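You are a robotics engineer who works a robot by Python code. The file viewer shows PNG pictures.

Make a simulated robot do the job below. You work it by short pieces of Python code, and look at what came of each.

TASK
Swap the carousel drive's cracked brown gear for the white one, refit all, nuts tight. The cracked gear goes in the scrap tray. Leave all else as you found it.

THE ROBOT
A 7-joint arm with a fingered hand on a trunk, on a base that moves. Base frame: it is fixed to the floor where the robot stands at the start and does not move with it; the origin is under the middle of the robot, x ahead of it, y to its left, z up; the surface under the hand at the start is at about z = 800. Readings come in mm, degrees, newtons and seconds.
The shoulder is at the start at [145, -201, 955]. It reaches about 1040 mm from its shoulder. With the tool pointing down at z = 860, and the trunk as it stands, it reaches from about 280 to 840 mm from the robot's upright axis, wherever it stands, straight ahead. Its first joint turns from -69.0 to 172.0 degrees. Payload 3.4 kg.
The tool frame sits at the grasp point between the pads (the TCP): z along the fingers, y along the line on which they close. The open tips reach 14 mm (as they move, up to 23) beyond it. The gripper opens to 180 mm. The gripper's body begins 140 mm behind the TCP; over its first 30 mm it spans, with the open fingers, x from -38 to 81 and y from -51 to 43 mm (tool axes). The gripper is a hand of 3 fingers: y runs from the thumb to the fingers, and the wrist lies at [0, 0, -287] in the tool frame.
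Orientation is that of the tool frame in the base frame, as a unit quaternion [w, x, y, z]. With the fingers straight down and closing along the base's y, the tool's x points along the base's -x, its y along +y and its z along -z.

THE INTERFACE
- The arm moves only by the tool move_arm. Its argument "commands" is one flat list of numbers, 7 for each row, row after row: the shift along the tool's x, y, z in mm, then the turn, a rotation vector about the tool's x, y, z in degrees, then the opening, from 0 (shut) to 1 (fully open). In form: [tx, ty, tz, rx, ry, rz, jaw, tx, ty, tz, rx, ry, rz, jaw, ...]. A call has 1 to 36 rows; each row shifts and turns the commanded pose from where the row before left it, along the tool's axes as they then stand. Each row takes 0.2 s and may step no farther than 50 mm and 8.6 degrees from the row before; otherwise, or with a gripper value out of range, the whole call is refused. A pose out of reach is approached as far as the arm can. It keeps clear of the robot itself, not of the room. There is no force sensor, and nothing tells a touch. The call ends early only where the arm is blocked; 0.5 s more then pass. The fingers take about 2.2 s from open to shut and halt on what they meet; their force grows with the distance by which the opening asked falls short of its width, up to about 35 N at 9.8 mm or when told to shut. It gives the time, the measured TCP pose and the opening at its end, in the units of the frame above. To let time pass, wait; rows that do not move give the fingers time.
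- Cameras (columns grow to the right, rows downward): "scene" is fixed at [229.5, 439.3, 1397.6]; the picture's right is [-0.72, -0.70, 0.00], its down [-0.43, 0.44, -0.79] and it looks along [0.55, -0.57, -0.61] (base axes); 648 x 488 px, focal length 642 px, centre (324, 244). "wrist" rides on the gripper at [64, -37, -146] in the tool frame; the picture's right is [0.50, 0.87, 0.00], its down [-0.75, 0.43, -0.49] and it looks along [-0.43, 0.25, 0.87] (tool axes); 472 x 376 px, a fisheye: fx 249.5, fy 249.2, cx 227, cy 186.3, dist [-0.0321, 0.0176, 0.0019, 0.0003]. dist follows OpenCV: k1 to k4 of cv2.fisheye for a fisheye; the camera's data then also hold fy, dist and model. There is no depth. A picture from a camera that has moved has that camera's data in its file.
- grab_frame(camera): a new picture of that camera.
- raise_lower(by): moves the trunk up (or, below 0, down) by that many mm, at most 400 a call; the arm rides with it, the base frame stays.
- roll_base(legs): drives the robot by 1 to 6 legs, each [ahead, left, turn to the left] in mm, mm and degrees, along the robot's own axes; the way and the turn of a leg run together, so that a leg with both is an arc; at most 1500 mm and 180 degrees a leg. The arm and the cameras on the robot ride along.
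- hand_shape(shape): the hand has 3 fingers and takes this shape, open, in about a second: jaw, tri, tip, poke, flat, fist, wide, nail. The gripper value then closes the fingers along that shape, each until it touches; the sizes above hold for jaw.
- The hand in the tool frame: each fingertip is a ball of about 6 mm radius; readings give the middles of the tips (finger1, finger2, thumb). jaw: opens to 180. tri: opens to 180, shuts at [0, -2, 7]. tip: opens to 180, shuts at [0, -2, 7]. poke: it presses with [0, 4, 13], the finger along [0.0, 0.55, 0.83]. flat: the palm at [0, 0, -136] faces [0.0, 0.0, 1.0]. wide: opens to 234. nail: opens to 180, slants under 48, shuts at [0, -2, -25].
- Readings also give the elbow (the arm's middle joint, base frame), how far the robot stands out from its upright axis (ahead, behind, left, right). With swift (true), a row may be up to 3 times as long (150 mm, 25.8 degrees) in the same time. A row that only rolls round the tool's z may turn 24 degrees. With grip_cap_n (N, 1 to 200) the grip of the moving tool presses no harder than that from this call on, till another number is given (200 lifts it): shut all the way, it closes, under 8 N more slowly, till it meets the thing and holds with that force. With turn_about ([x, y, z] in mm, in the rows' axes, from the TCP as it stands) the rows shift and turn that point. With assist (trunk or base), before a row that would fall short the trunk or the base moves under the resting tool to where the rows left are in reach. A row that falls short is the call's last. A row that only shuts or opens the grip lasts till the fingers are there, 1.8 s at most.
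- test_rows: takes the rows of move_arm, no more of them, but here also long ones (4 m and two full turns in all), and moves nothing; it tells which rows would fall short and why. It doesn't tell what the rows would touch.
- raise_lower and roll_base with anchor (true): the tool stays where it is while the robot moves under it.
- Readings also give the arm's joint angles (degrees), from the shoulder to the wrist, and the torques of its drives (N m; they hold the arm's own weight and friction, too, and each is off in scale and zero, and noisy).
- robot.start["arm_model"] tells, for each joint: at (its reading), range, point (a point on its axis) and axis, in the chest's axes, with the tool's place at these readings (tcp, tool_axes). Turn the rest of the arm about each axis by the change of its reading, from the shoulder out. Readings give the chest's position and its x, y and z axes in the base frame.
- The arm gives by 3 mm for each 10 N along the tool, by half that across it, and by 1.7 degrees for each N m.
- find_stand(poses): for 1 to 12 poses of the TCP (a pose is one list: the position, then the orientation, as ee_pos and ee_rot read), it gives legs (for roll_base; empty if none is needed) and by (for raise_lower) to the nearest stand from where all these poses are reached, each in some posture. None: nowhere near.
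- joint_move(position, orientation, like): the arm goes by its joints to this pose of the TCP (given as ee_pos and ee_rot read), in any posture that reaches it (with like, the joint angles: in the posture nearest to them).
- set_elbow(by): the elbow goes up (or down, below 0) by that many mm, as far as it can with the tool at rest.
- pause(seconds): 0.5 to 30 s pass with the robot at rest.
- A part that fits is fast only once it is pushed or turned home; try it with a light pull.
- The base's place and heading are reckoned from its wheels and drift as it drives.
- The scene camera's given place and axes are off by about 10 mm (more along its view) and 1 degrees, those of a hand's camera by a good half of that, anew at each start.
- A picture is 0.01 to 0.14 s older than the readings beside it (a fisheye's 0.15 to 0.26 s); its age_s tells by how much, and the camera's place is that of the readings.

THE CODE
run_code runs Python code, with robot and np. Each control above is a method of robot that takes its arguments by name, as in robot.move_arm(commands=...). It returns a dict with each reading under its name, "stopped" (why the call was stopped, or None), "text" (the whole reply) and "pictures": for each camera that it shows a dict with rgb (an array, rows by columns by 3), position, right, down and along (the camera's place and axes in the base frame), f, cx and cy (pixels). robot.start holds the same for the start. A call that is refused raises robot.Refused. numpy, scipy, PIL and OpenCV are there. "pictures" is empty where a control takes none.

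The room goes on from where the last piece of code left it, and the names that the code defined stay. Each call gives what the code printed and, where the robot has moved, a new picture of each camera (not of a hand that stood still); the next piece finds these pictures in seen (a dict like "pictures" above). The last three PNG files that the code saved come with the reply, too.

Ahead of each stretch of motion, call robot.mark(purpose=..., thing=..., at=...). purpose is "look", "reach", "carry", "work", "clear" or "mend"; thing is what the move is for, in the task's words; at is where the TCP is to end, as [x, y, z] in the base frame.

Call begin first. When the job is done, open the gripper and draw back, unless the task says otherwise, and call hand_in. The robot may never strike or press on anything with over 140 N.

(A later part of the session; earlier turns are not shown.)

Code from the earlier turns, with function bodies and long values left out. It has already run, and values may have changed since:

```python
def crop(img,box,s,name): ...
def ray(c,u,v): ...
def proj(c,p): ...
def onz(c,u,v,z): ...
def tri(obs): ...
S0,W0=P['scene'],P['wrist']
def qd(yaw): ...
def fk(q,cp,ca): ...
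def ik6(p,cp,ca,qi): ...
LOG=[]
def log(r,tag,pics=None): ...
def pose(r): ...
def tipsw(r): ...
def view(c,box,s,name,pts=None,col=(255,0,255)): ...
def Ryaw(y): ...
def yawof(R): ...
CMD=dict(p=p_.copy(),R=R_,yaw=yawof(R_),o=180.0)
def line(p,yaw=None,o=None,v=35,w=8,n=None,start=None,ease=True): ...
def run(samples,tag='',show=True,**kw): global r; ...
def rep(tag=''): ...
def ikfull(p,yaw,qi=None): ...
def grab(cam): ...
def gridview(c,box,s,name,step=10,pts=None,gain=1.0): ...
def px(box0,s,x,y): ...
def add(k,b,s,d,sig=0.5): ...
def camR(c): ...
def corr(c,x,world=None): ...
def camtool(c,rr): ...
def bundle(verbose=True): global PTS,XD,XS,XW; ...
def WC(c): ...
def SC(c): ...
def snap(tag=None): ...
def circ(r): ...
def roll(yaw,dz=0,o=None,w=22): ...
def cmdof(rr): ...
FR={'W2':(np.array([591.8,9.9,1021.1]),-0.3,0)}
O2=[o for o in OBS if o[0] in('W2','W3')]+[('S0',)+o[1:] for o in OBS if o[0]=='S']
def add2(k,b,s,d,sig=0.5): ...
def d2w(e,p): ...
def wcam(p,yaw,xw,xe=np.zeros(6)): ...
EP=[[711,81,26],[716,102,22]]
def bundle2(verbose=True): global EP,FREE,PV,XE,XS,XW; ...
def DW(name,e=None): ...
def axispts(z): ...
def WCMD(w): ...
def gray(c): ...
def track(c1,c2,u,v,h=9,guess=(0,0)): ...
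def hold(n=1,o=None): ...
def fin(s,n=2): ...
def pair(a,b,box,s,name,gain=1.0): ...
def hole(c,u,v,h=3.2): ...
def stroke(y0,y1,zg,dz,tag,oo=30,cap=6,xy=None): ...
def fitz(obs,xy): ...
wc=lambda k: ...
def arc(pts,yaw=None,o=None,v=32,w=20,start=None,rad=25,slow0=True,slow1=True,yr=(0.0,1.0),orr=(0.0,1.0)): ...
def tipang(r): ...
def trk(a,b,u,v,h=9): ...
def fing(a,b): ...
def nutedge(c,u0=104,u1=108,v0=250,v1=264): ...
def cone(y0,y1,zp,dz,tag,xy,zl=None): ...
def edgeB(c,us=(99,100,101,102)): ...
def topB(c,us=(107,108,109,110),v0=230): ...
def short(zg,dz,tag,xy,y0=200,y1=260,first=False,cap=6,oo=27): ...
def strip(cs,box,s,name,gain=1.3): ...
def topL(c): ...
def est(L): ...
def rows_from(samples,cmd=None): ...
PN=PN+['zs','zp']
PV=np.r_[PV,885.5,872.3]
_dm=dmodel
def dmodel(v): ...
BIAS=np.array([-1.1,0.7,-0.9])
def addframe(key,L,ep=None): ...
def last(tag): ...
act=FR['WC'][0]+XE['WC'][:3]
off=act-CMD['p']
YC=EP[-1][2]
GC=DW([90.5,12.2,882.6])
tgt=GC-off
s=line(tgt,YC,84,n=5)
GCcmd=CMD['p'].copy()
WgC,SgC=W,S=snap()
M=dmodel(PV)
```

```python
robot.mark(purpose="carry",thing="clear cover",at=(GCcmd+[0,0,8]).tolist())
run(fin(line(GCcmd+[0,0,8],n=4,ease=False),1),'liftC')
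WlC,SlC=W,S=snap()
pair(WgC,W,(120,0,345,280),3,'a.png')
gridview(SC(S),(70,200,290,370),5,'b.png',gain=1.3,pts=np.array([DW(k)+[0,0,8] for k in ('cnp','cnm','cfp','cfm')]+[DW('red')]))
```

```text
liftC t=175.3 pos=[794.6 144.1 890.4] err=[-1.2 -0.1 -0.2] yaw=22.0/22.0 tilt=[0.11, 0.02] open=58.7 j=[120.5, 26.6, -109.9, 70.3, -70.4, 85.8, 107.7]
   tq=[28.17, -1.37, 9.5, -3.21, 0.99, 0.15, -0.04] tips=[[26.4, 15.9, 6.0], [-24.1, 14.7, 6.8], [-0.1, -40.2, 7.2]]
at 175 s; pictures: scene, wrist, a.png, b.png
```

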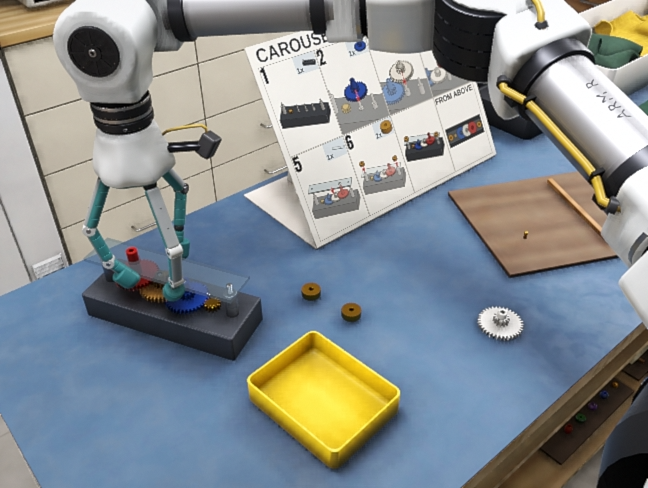

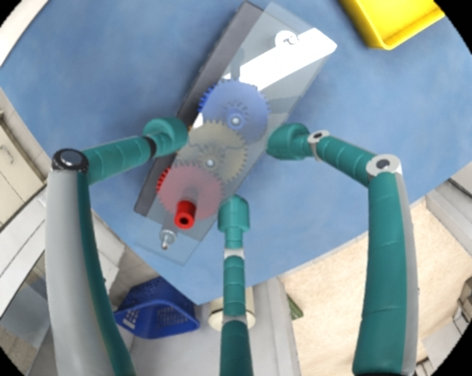

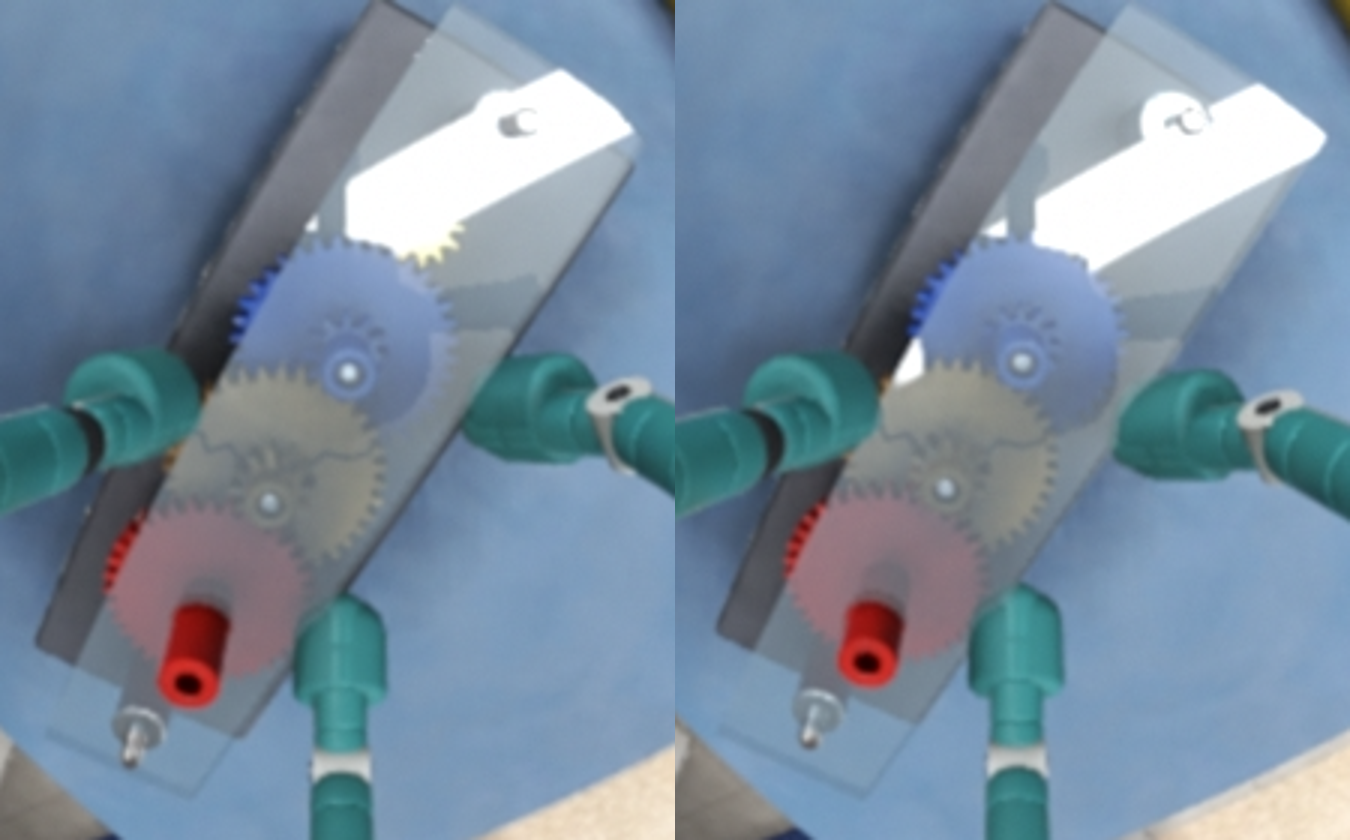

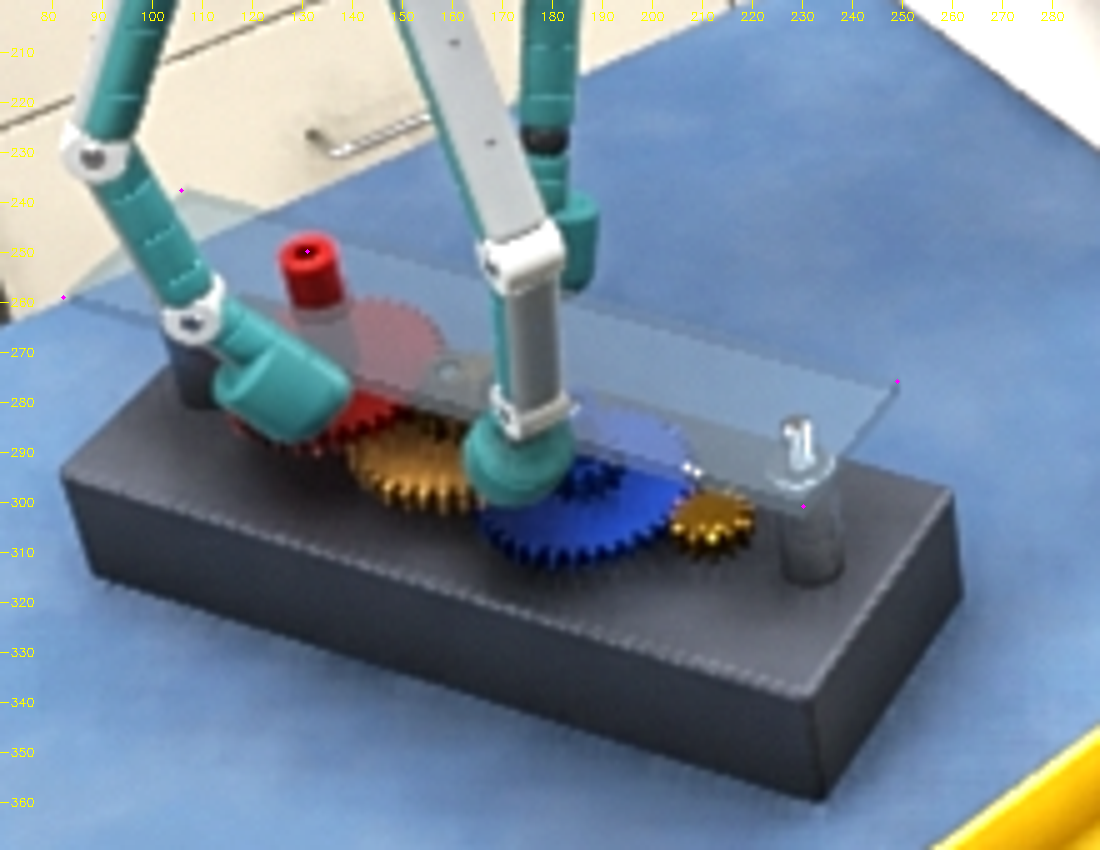

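```python
pair(WgC,W,(250,100,325,170),9,'a.png',1.2); pair(WgC,W,(195,170,270,240),9,'b.png',1.2); pair(SgC,S,(105,245,205,315),7,'c.png',1.5)
```

```text
at 175 s; pictures: a.png, b.png, c.png
```

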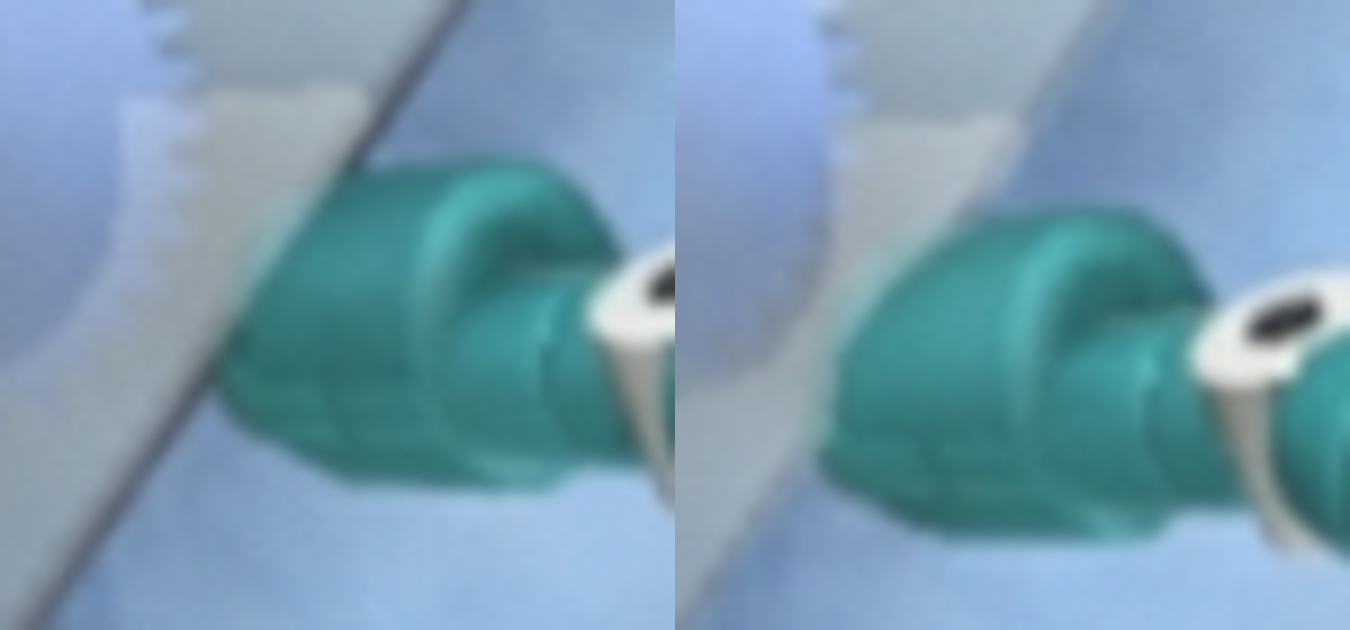

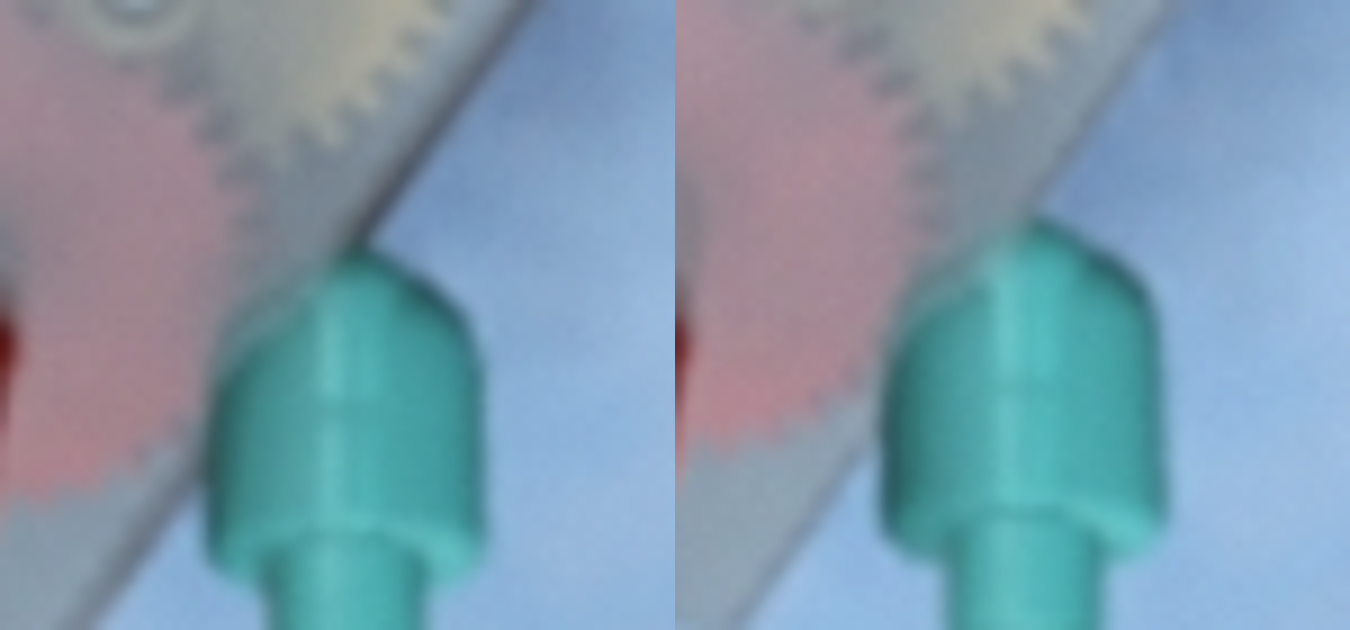

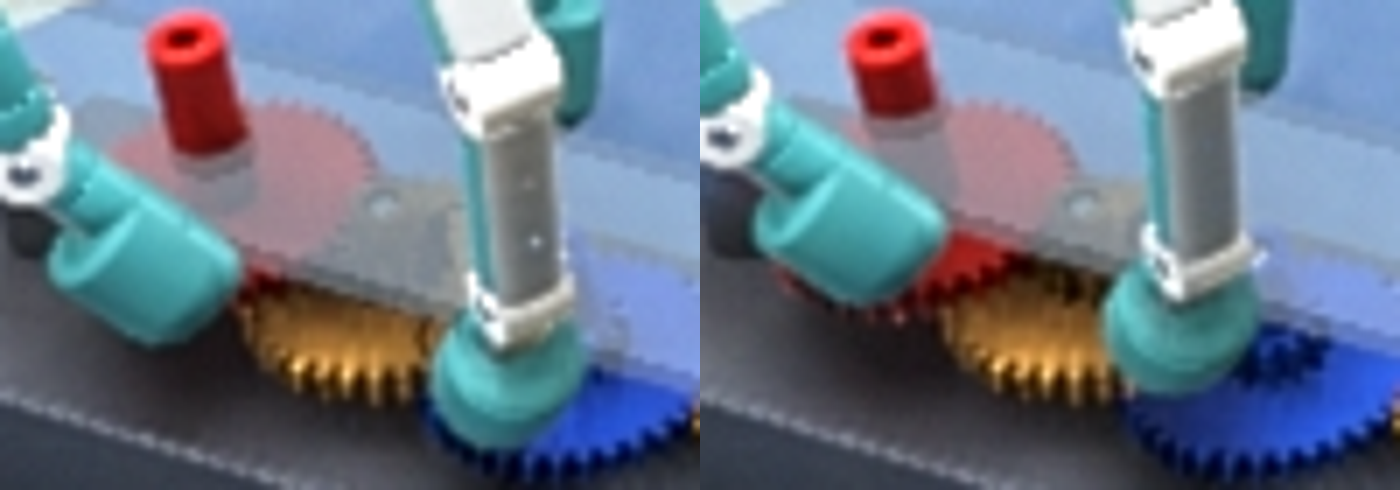

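```python
robot.mark(purpose="carry",thing="clear cover",at=(GCcmd+[0,0,42]).tolist())
run(fin(line(GCcmd+[0,0,42],n=8,ease=False),1),'liftC2')
WlC2,SlC2=W,S=snap()
pair(WlC,W,(120,0,345,280),3,'a.png')
gridview(SC(S),(70,180,290,350),5,'b.png',gain=1.3,pts=np.array([DW(k)+[0,0,42] for k in ('cnp','cnm','cfp','cfm')]+[DW('red')]))
sc=SC(S0)
for n,uv in [('r1a',px((440,150),5,550,148)),('r1b',px((440,150),5,862,458)),('r2a',px((440,150),5,762,113))]:
    print(n,[onz(sc,*uv,z) for z in (806,810)])
```

```text
liftC2 t=177.4 pos=[795.2 145.4 925.6] err=[-0.6  1.2  1. ] yaw=22.0/22.0 tilt=[0.11, 0.02] open=57.8 j=[122.8, 26.2, -108.7, 68.8, -69.2, 89.0, 107.0]
   tq=[28.08, -1.47, 9.29, -3.25, 0.96, 0.13, -0.02] tips=[[23.3, 15.9, 6.3], [-22.3, 15.5, 5.7], [-0.1, -40.2, 7.2]]
r1a [array([ 603.5, -502.6,  806. ]), array([ 601. , -496.2,  810. ])]
r1b [array([ 450.7, -408. ,  806. ]), array([ 449.2, -402.2,  810. ])]
r2a [array([ 561.4, -573.4,  806. ]), array([ 559.1, -566.5,  810. ])]
at 177 s; pictures: scene, wrist, a.png, b.png
```

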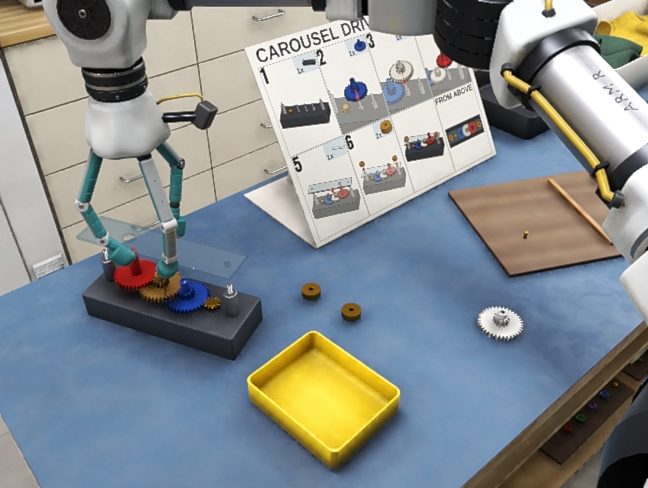

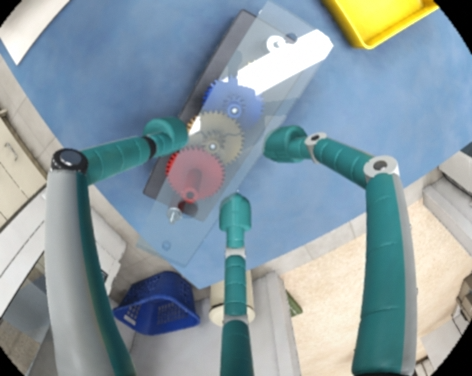

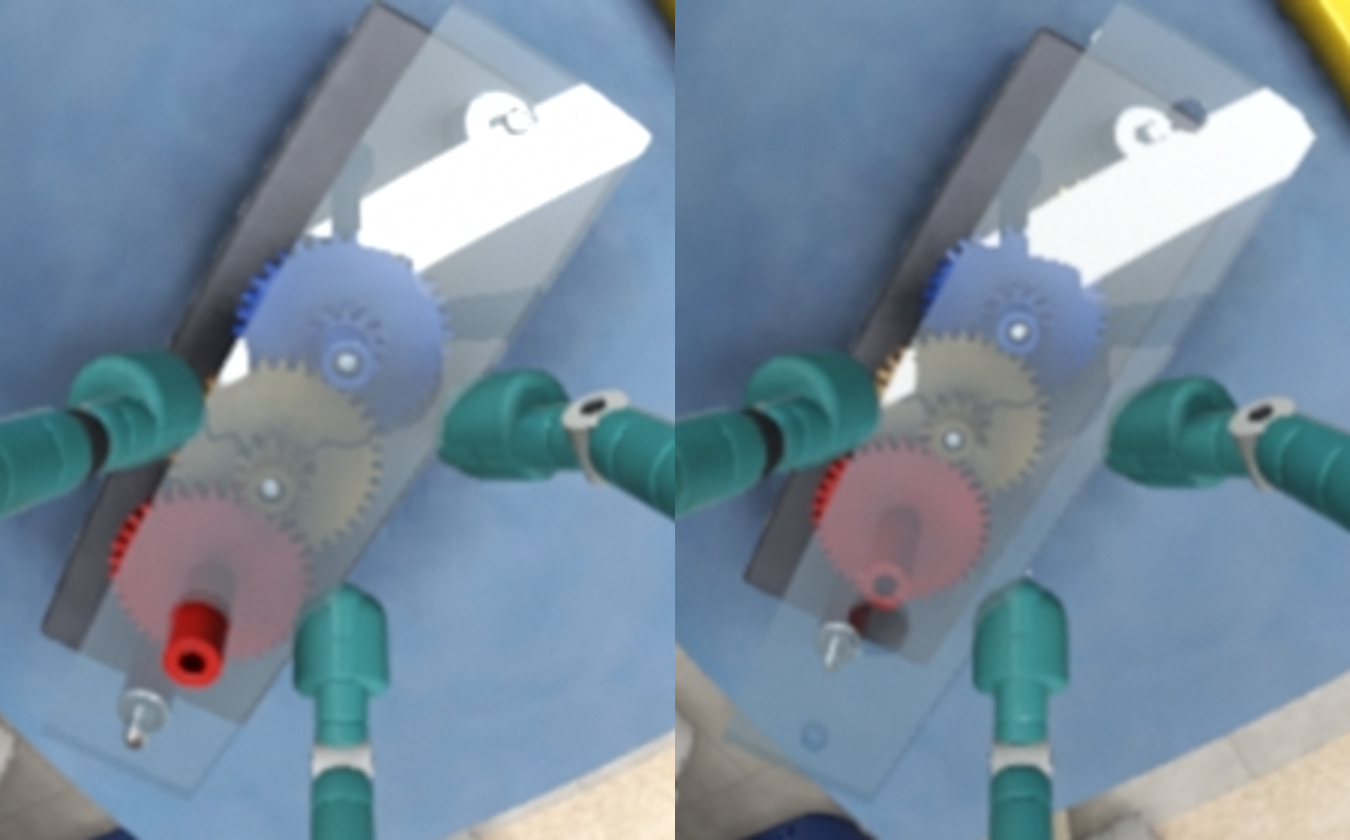

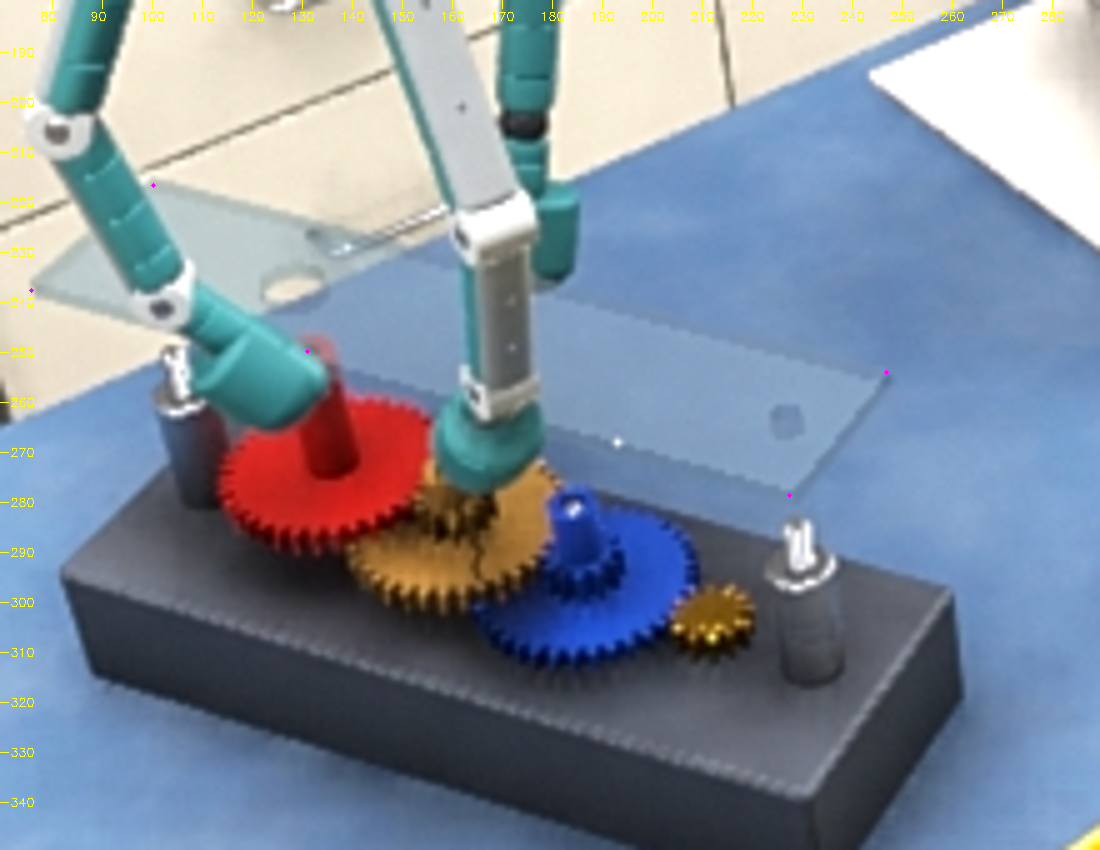

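```python
RC=np.array([435,-442.7,850.])
robot.mark(purpose="carry",thing="clear cover",at=RC.tolist())
p0=CMD['p'].copy()
s=arc([p0+[-45,-45,12],[RC[0]+25,RC[1]+40,915],RC],58.2,v=40,w=8.4,rad=70,yr=(0.1,0.85))
print(len(s)); print(robot.test_rows(commands=[float(x) for row in rows_from(s)[0] for x in row])['text'])
run(fin(s,2),'aboveR')
WaR,SaR=W,S=snap()
gridview(WCMD(W),(60,0,400,330),3.4,'a.png',step=20,pts=np.array([[449.6,-403.6,809],[407.6,-474,809],[601.6,-497.8,809]]))
gridview(SC(S),(500,130,648,300),6,'b.png',gain=1.2)
```

```text
28
every row is in reach
fingertips at the last pose, as now bent (base frame): [[407.0, -454.0, 845.0], [432.0, -414.0, 845.0], [468.0, -463.0, 844.0]]
aboveR t=183.5 pos=[ 433.  -441.8  850.1] err=[-2.   1.   0.1] yaw=58.1/58.2 tilt=[-0.2, -0.11] open=57.9 j=[123.2, 110.0, -94.4, 88.0, -98.7, 105.9, 8.6]
   tq=[1.87, -8.98, 9.94, 1.0, 0.88, -0.02, 0.04] tips=[[24.8, 14.3, 5.7], [-22.4, 15.0, 6.2], [0.0, -41.8, 7.3]]
at 184 s; pictures: scene, wrist, a.png, b.png
```

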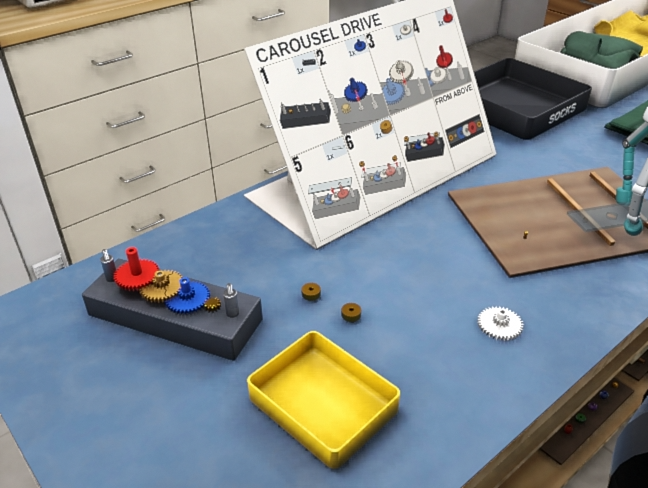

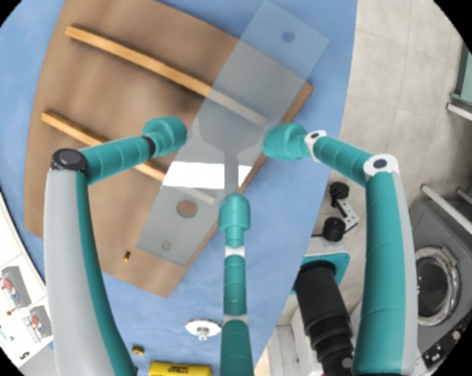

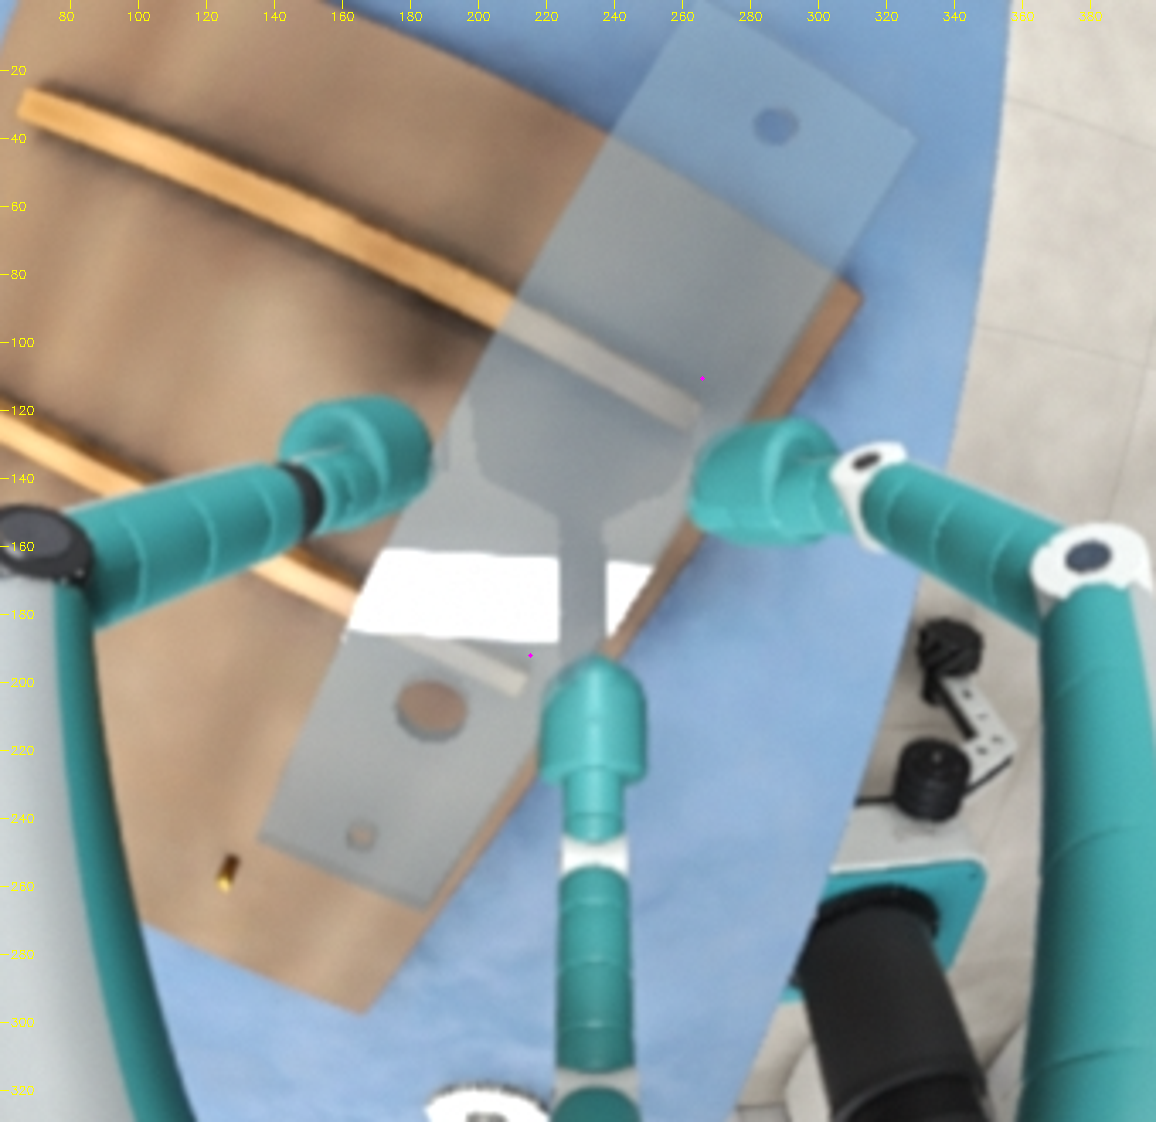

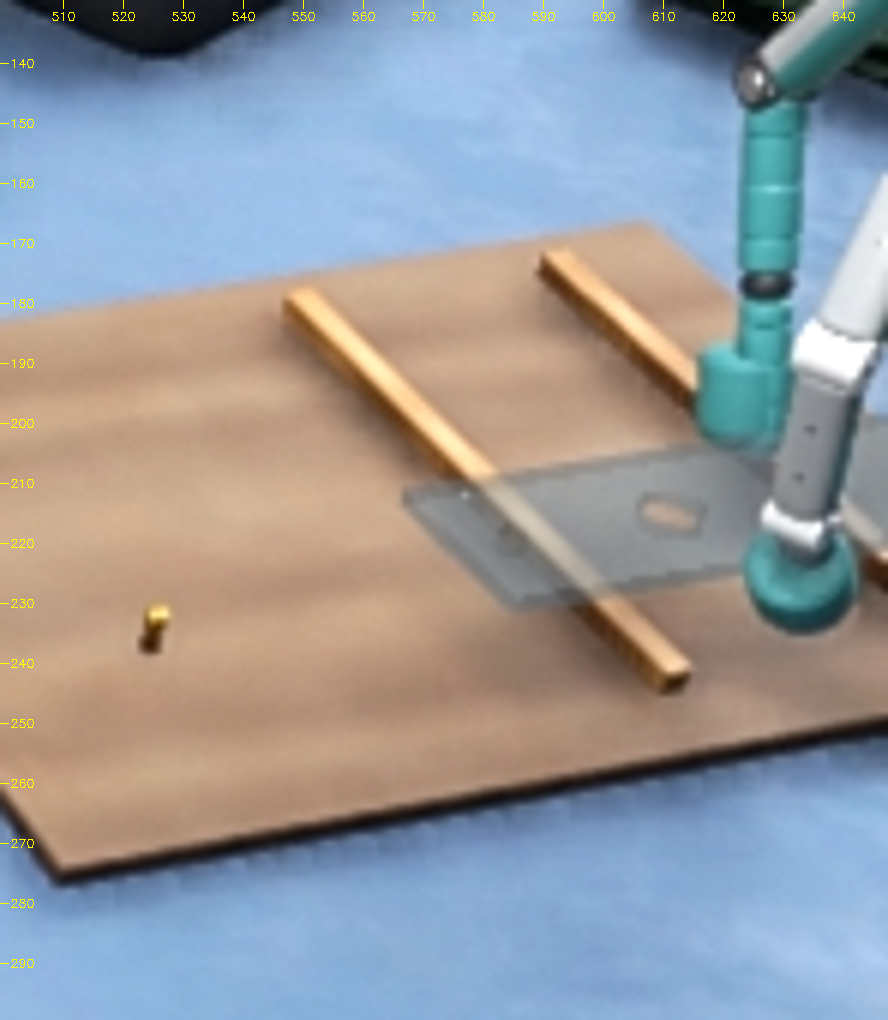

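```python
addframe('WR',last('aboveR'))
add2('WR',(60,0),3.4,dict(r1b=(523,686),r2b=(696,418),r2a=(24,103),peg=(225,882),bc1=(363,1014)),0.6)
O2[:]=[o for o in O2 if not(o[0]=='S0' and o[1] in('r1a','r1b','r2a','bc1'))]
add2('S1',(500,130),6,dict(r1b=(677,669),r2a=(556,251),r1a=(299,290),bc1=(58,873)),0.5)
for n in ('r1b','r2a','r1a','bc1','r2b'): PTS.setdefault(n,np.array([410,-470,806.]))
bundle2()
wr=wcam(*FR['WR'][:2],XW,XE['WR']); actR=FR['WR'][0]+XE['WR'][:3]; print('actual',actR,'cmd',CMD['p'])
for z in (804,806,808,810): print(z,[onz(wr,*px((60,0),3.4,*q),z) for q in ((523,686),(696,418),(24,103))])
# the cover's holes in the hand
zc=actR[2]-7.2
print('holes',[onz(wr,*px((60,0),3.4,*q),zc) for q in ((776,126),(432,709),(361,836))])
```

```text
XW [-3.21, 2.94, 2.22, 0.37, 0.02, -0.04] [0.45, 0.63, 0.93, 0.15, 0.14, 0.12]
XS [2.86, 2.18, 9.27, 0.13, -0.21, 0.33]
{'L': (180.3, 0.6), 'zn': (890.5, 0.9), 'xb': (64.0, 0.3), 'xw': (100.0, 0.4), 'xr': (136.0, 0.4), 'za': (870.3, 0.9), 'zr': (897.9, 0.9), 'bx0': (-19.1, 0.4), 'bx1': (198.9, 1.0), 'bw': (38.8, 0.3), 'zt': (836.6, 1.1), 'cx0': (-15.1, 0.3), 'cx1': (195.7, 0.7), 'cw': (23.9, 0.2), 'zc': (875.5, 0.9), 'zs': (884.8, 0.9), 'zp': (871.0, 1.0)}
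EP [[712.87, 80.12, 26.4], [717.15, 99.39, 22.06]]
{'W2': [0.65, -0.25, -0.01, 0.03, -0.05, -0.03], 'W3': [1.05, -0.17, 0.26, 0.0, -0.02, -0.03], 'W4': [1.01, 1.21, 0.47, 0.01, -0.0, 0.08], 'W5': [-0.37, 0.89, -0.18, 0.01, 0.01, 0.09], 'W6': [-0.83, 0.41, -0.3, 0.0, 0.02, 0.07], 'W7': [-0.33, -1.76, -0.84, -0.03, 0.07, -0.48], 'W8': [-0.2, -0.48, 0.24, 0.0, 0.0, 0.02], 'WC': [0.88, -0.12, -0.13, 0.0, 0.0, 0.09], 'WB': [-0.14, 0.06, 0.17, 0.02, -0.0, -0.06], 'WP': [-0.39, 0.09, 0.19, 0.0, -0.01, 0.02], 'WB2': [-0.12, -0.39, 0.3, -0.02, 0.04, 0.03], 'WR': [-0.32, -0.08, -0.1, -0.02, 0.01, 0.04]}
{'bc1': array([ 524.5, -237.5,  804.1]), 'bc2': array([ 707.2, -348.3,  809.9]), 'peg': array([ 552. , -325.7,  817.7]), 'r1b': array([ 450.5, -397.2,  814.3]), 'r2a': array([ 559.3, -556.9,  817.3]), 'sheet': array([764.8, -96.2, 803.7]), 'sheetb': array([ 958.5, -118.9,  798.8])}
big []
actual [ 434.3 -442.5  850.1] cmd [ 435.  -442.8  850. ]
804 [array([ 451.5, -390.6,  804. ]), array([ 407.4, -462.9,  804. ]), array([ 568.5, -560.2,  804. ])]
806 [array([ 451.3, -391.9,  806. ]), array([ 407.7, -463.4,  806. ]), array([ 567.1, -559.7,  806. ])]
808 [array([ 451.1, -393.2,  808. ]), array([ 408. , -463.9,  808. ]), array([ 565.7, -559.2,  808. ])]
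810 [array([ 451. , -394.4,  810. ]), array([ 408.3, -464.4,  810. ]), array([ 564.3, -558.7,  810. ])]
holes [array([ 398.8, -528.3,  842.9]), array([ 468.6, -409.9,  842.9]), array([ 491.6, -371.7,  842.9])]
at 184 s; pictures: none, as the robot has not moved
```

```python
robot.mark(purpose="carry",thing="clear cover",at=[436.6,-432.8,831])
run(fin(line([436.6,-432.8,831],n=4),2),'nearR')
W,S=snap()
gridview(WCMD(W),(60,0,400,330),3.4,'a.png',step=20,pts=np.array([onz(wr,*px((60,0),3.4,*q),z) for q in ((523,686),(696,418),(24,103)) for z in (804,810,816)]))
gridview(SC(S),(540,160,648,280),8,'b.png',gain=1.2)
```

```text
nearR t=184.8 pos=[ 436.1 -433.1  832.7] err=[-0.5 -0.3  1.7] yaw=58.1/58.2 tilt=[-0.2, -0.11] open=57.9 j=[121.4, 110.7, -96.6, 89.9, -97.8, 102.5, 10.3]
   tq=[1.67, -9.45, 9.95, 0.66, 1.01, -0.08, 0.04] tips=[[24.8, 14.3, 5.7], [-22.4, 15.0, 6.2], [0.0, -41.8, 7.3]]
at 185 s; pictures: scene, wrist, a.png, b.png
```

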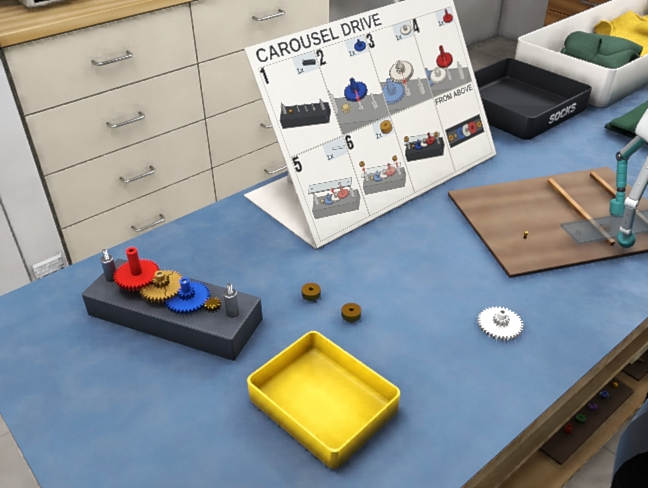

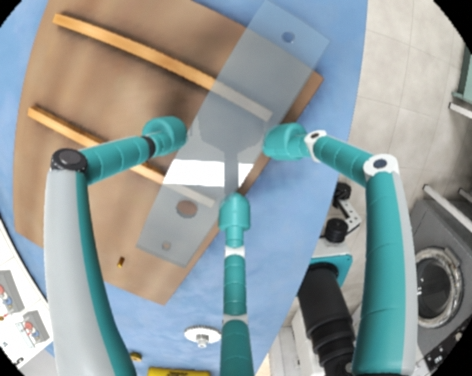

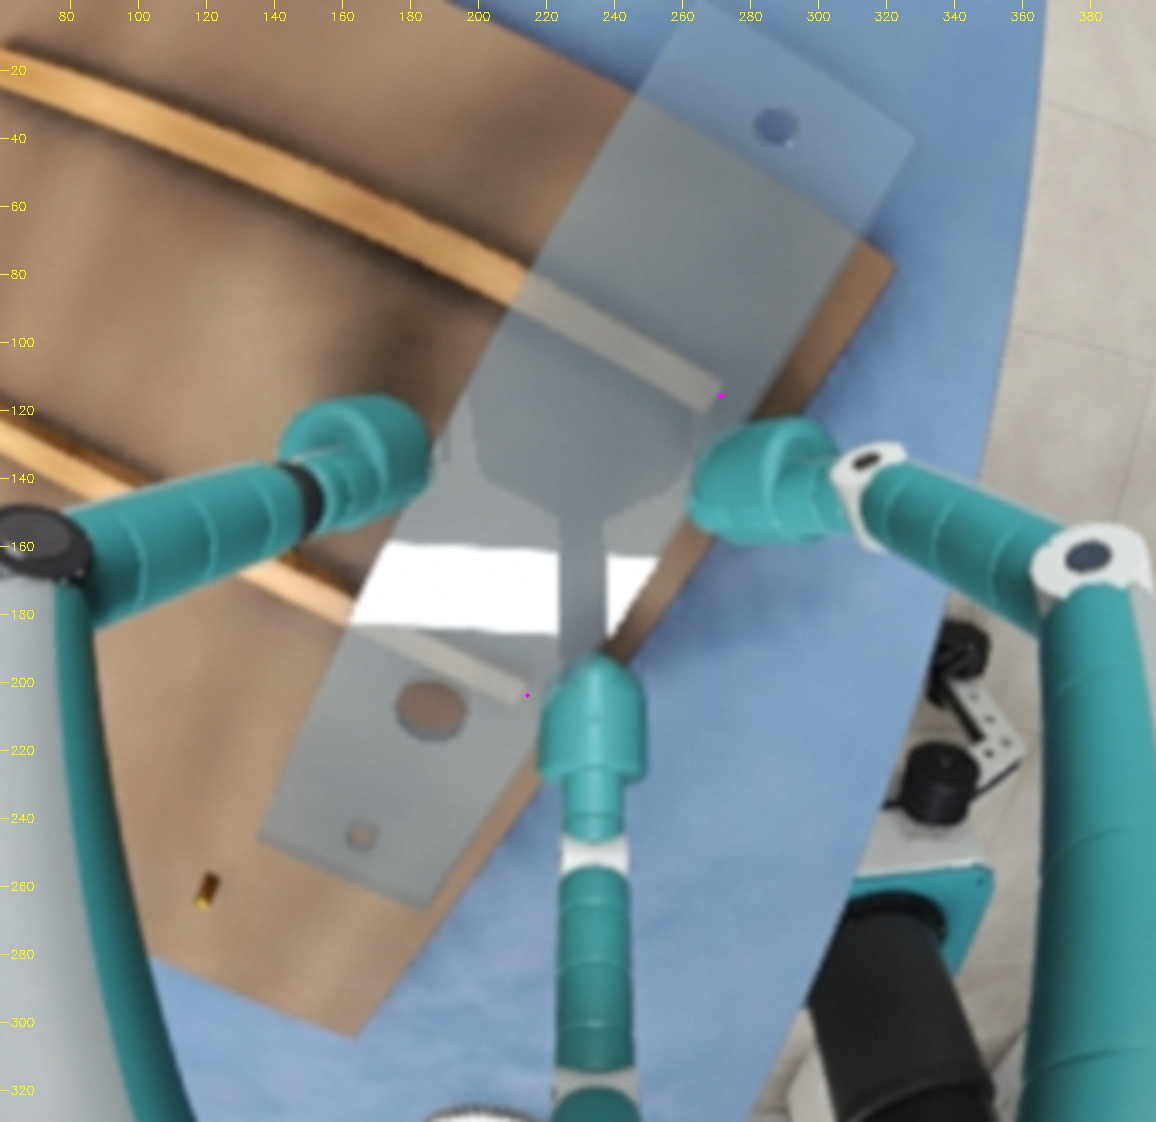

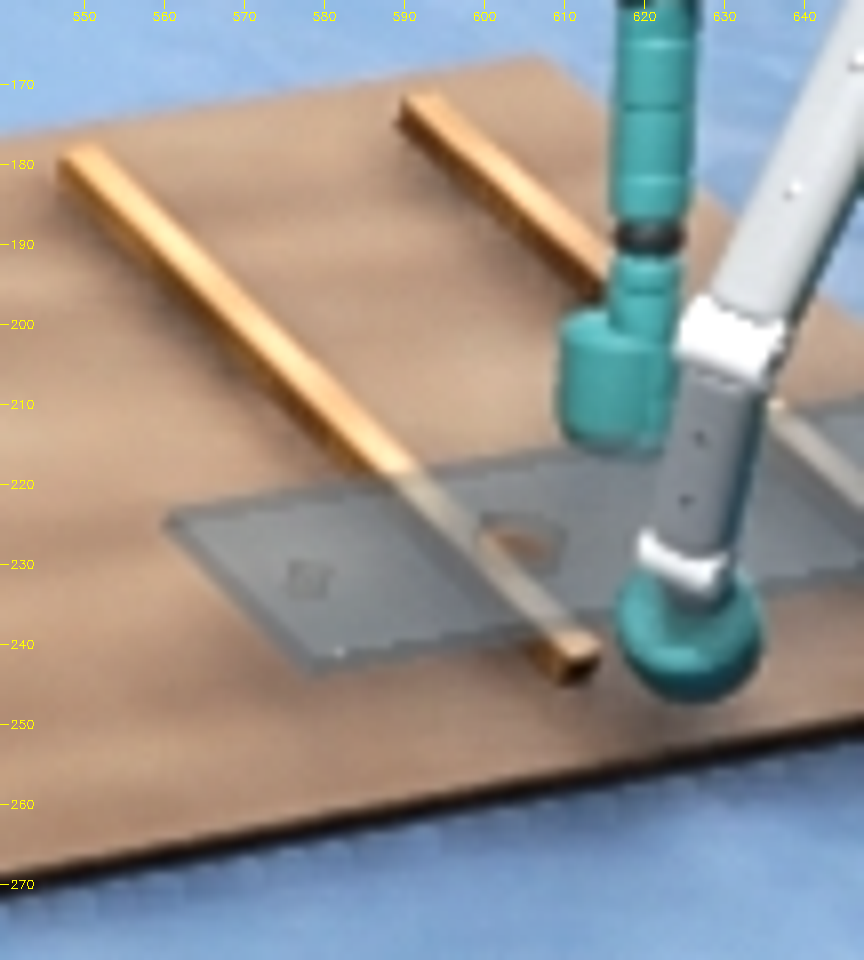

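```python
Wp,Sp=W,S
robot.mark(purpose="carry",thing="clear cover",at=[436.6,-432.8,820.5])
run(fin(line([436.6,-432.8,820.5],n=4),2),'setR')
W,S=snap()
print('holes',trk(Wp,W,288,36,11),trk(Wp,W,187,208,14),trk(Wp,W,166,245,7),'scene plate',trk(Sp,S,578,232,6),'finger',trk(Sp,S,624,229,6))
gridview(WCMD(W),(120,0,350,290),3.6,'a.png',step=20)
gridview(SC(S),(540,160,648,280),8,'b.png',gain=1.2)
```

```text
setR t=186.3 pos=[ 434.7 -431.6  823.3] err=[-1.9  1.2  2.8] yaw=58.2/58.2 tilt=[0.11, -0.2] open=58.4 j=[120.9, 111.0, -97.5, 90.1, -97.7, 100.9, 10.4]
   tq=[1.16, -7.49, 8.93, 0.72, 0.86, 0.23, -0.02] tips=[[24.3, 14.2, 6.5], [-22.4, 15.0, 6.2], [0.0, -41.8, 7.3]]
holes [0.26, -0.12] [25.26, -6.1] [0.67, -1.58] scene plate [4.35, 0.32] finger [-1.85, 5.38]
at 186 s; pictures: scene, wrist, a.png, b.png
```

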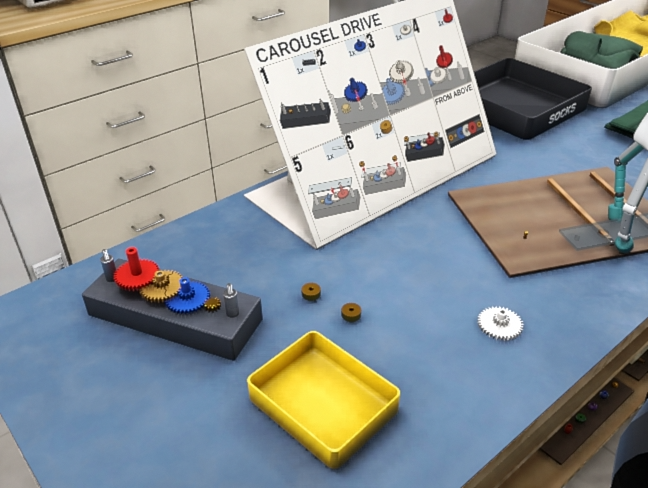

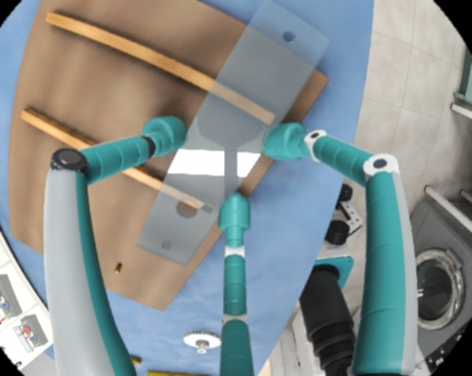

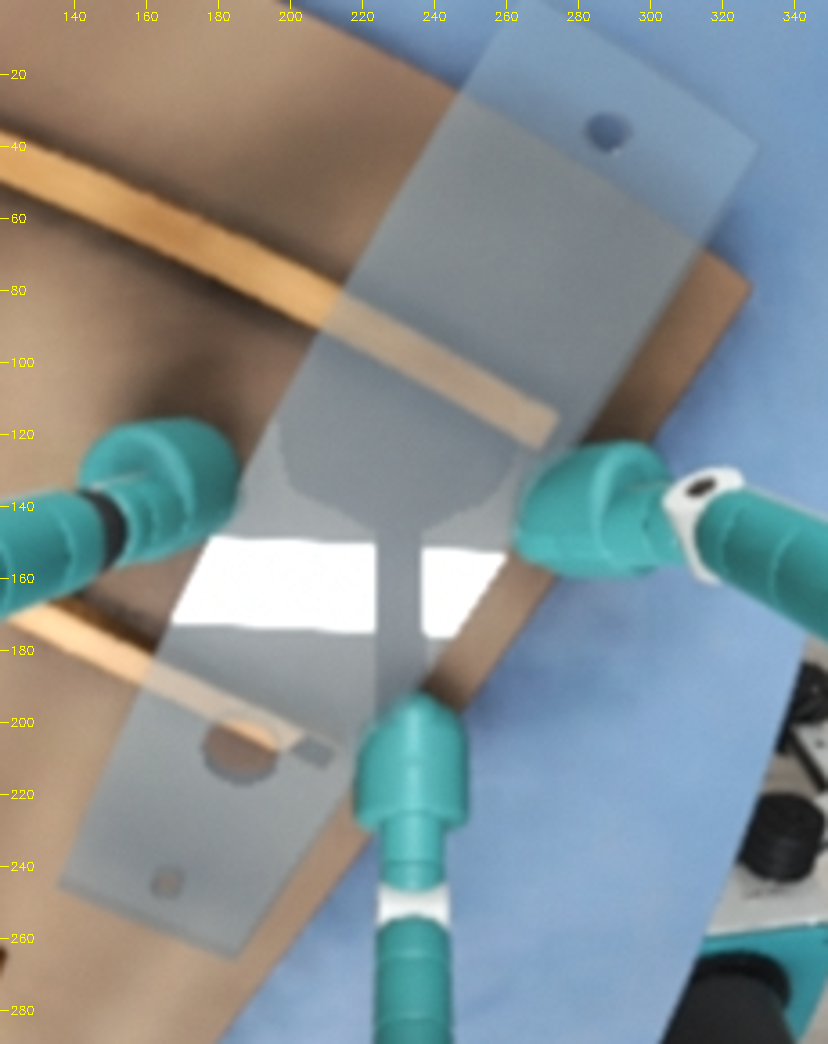

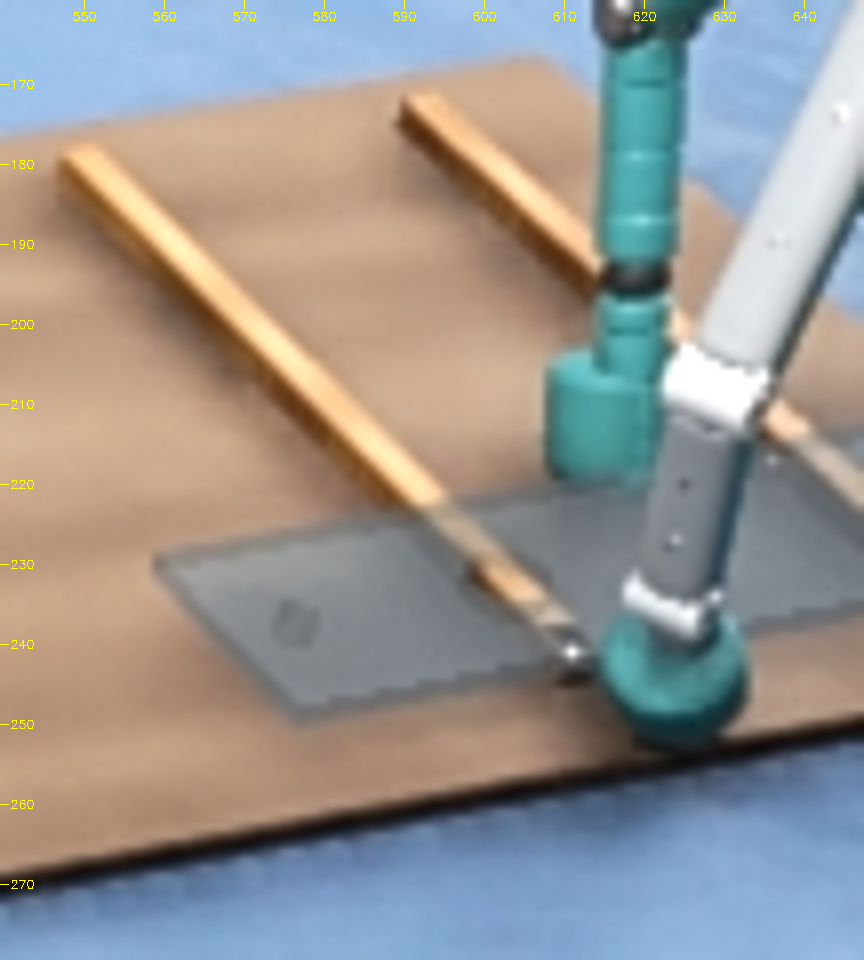

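```python
RCcmd=CMD['p'].copy(); WsetR=W
robot.mark(purpose="clear",thing="clear cover",at=(RCcmd+[0,0,30]).tolist())
p=RCcmd+[0,0,1.0]
run(fin([(p,58.2,0),(p,58.2,86)],1),'relC')
WrelC,SrelC=W,S=snap()
gridview(WCMD(W),(120,0,350,290),3.6,'c.png',step=20)
RG=DW('red')
robot.mark(purpose="reach",thing="red gear",at=[RG[0],RG[1],922])
s=arc([p+[0,0,70],[RG[0]-60,RG[1]-70,950],[RG[0],RG[1],950],[RG[0],RG[1],922]],52,24,v=42,w=8.4,rad=50,orr=(0.2,0.8))
run(fin(s,2),'aboveRed')
WaRed,SaRed=W,S=snap()
M=dmodel(PV)
gridview(WCMD(W),(150,40,370,260),5,'a.png',pts=np.array([DW(k) for k in ('red','brown','blue','sB','sA','pB')]),step=20)
gridview(SC(S),(70,190,290,360),5,'b.png',gain=1.3,pts=np.array([DW(k) for k in ('red','brown','blue','sB','sA','pB')]))
```

```text
relC t=188.0 pos=[ 434.1 -432.4  822.9] err=[-2.5  0.4  1.4] yaw=58.2/58.2 tilt=[-0.04, -0.16] open=85.3 j=[120.8, 110.9, -97.6, 89.9, -97.6, 100.9, 10.3]
   tq=[1.94, -8.82, 10.01, 0.71, 0.88, 0.04, 0.01] tips=[[42.2, 24.0, 7.0], [-41.3, 24.4, 6.7], [-0.1, -49.6, 6.7]]
aboveRed t=194.5 pos=[842.1 151.1 922.3] err=[-1.1  0.6  0.3] yaw=52.2/52.0 tilt=[-0.05, 0.1] open=23.0 j=[109.2, 20.7, -85.1, 54.0, -88.6, 100.6, 71.3]
   tq=[28.83, -0.22, 8.3, -0.4, 0.85, -0.02, 0.02] tips=[[15.6, 8.2, 7.5], [-15.2, 9.5, 6.6], [1.0, -18.1, 6.7]]
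at 195 s; pictures: scene, wrist, c.png, a.png, b.png
```

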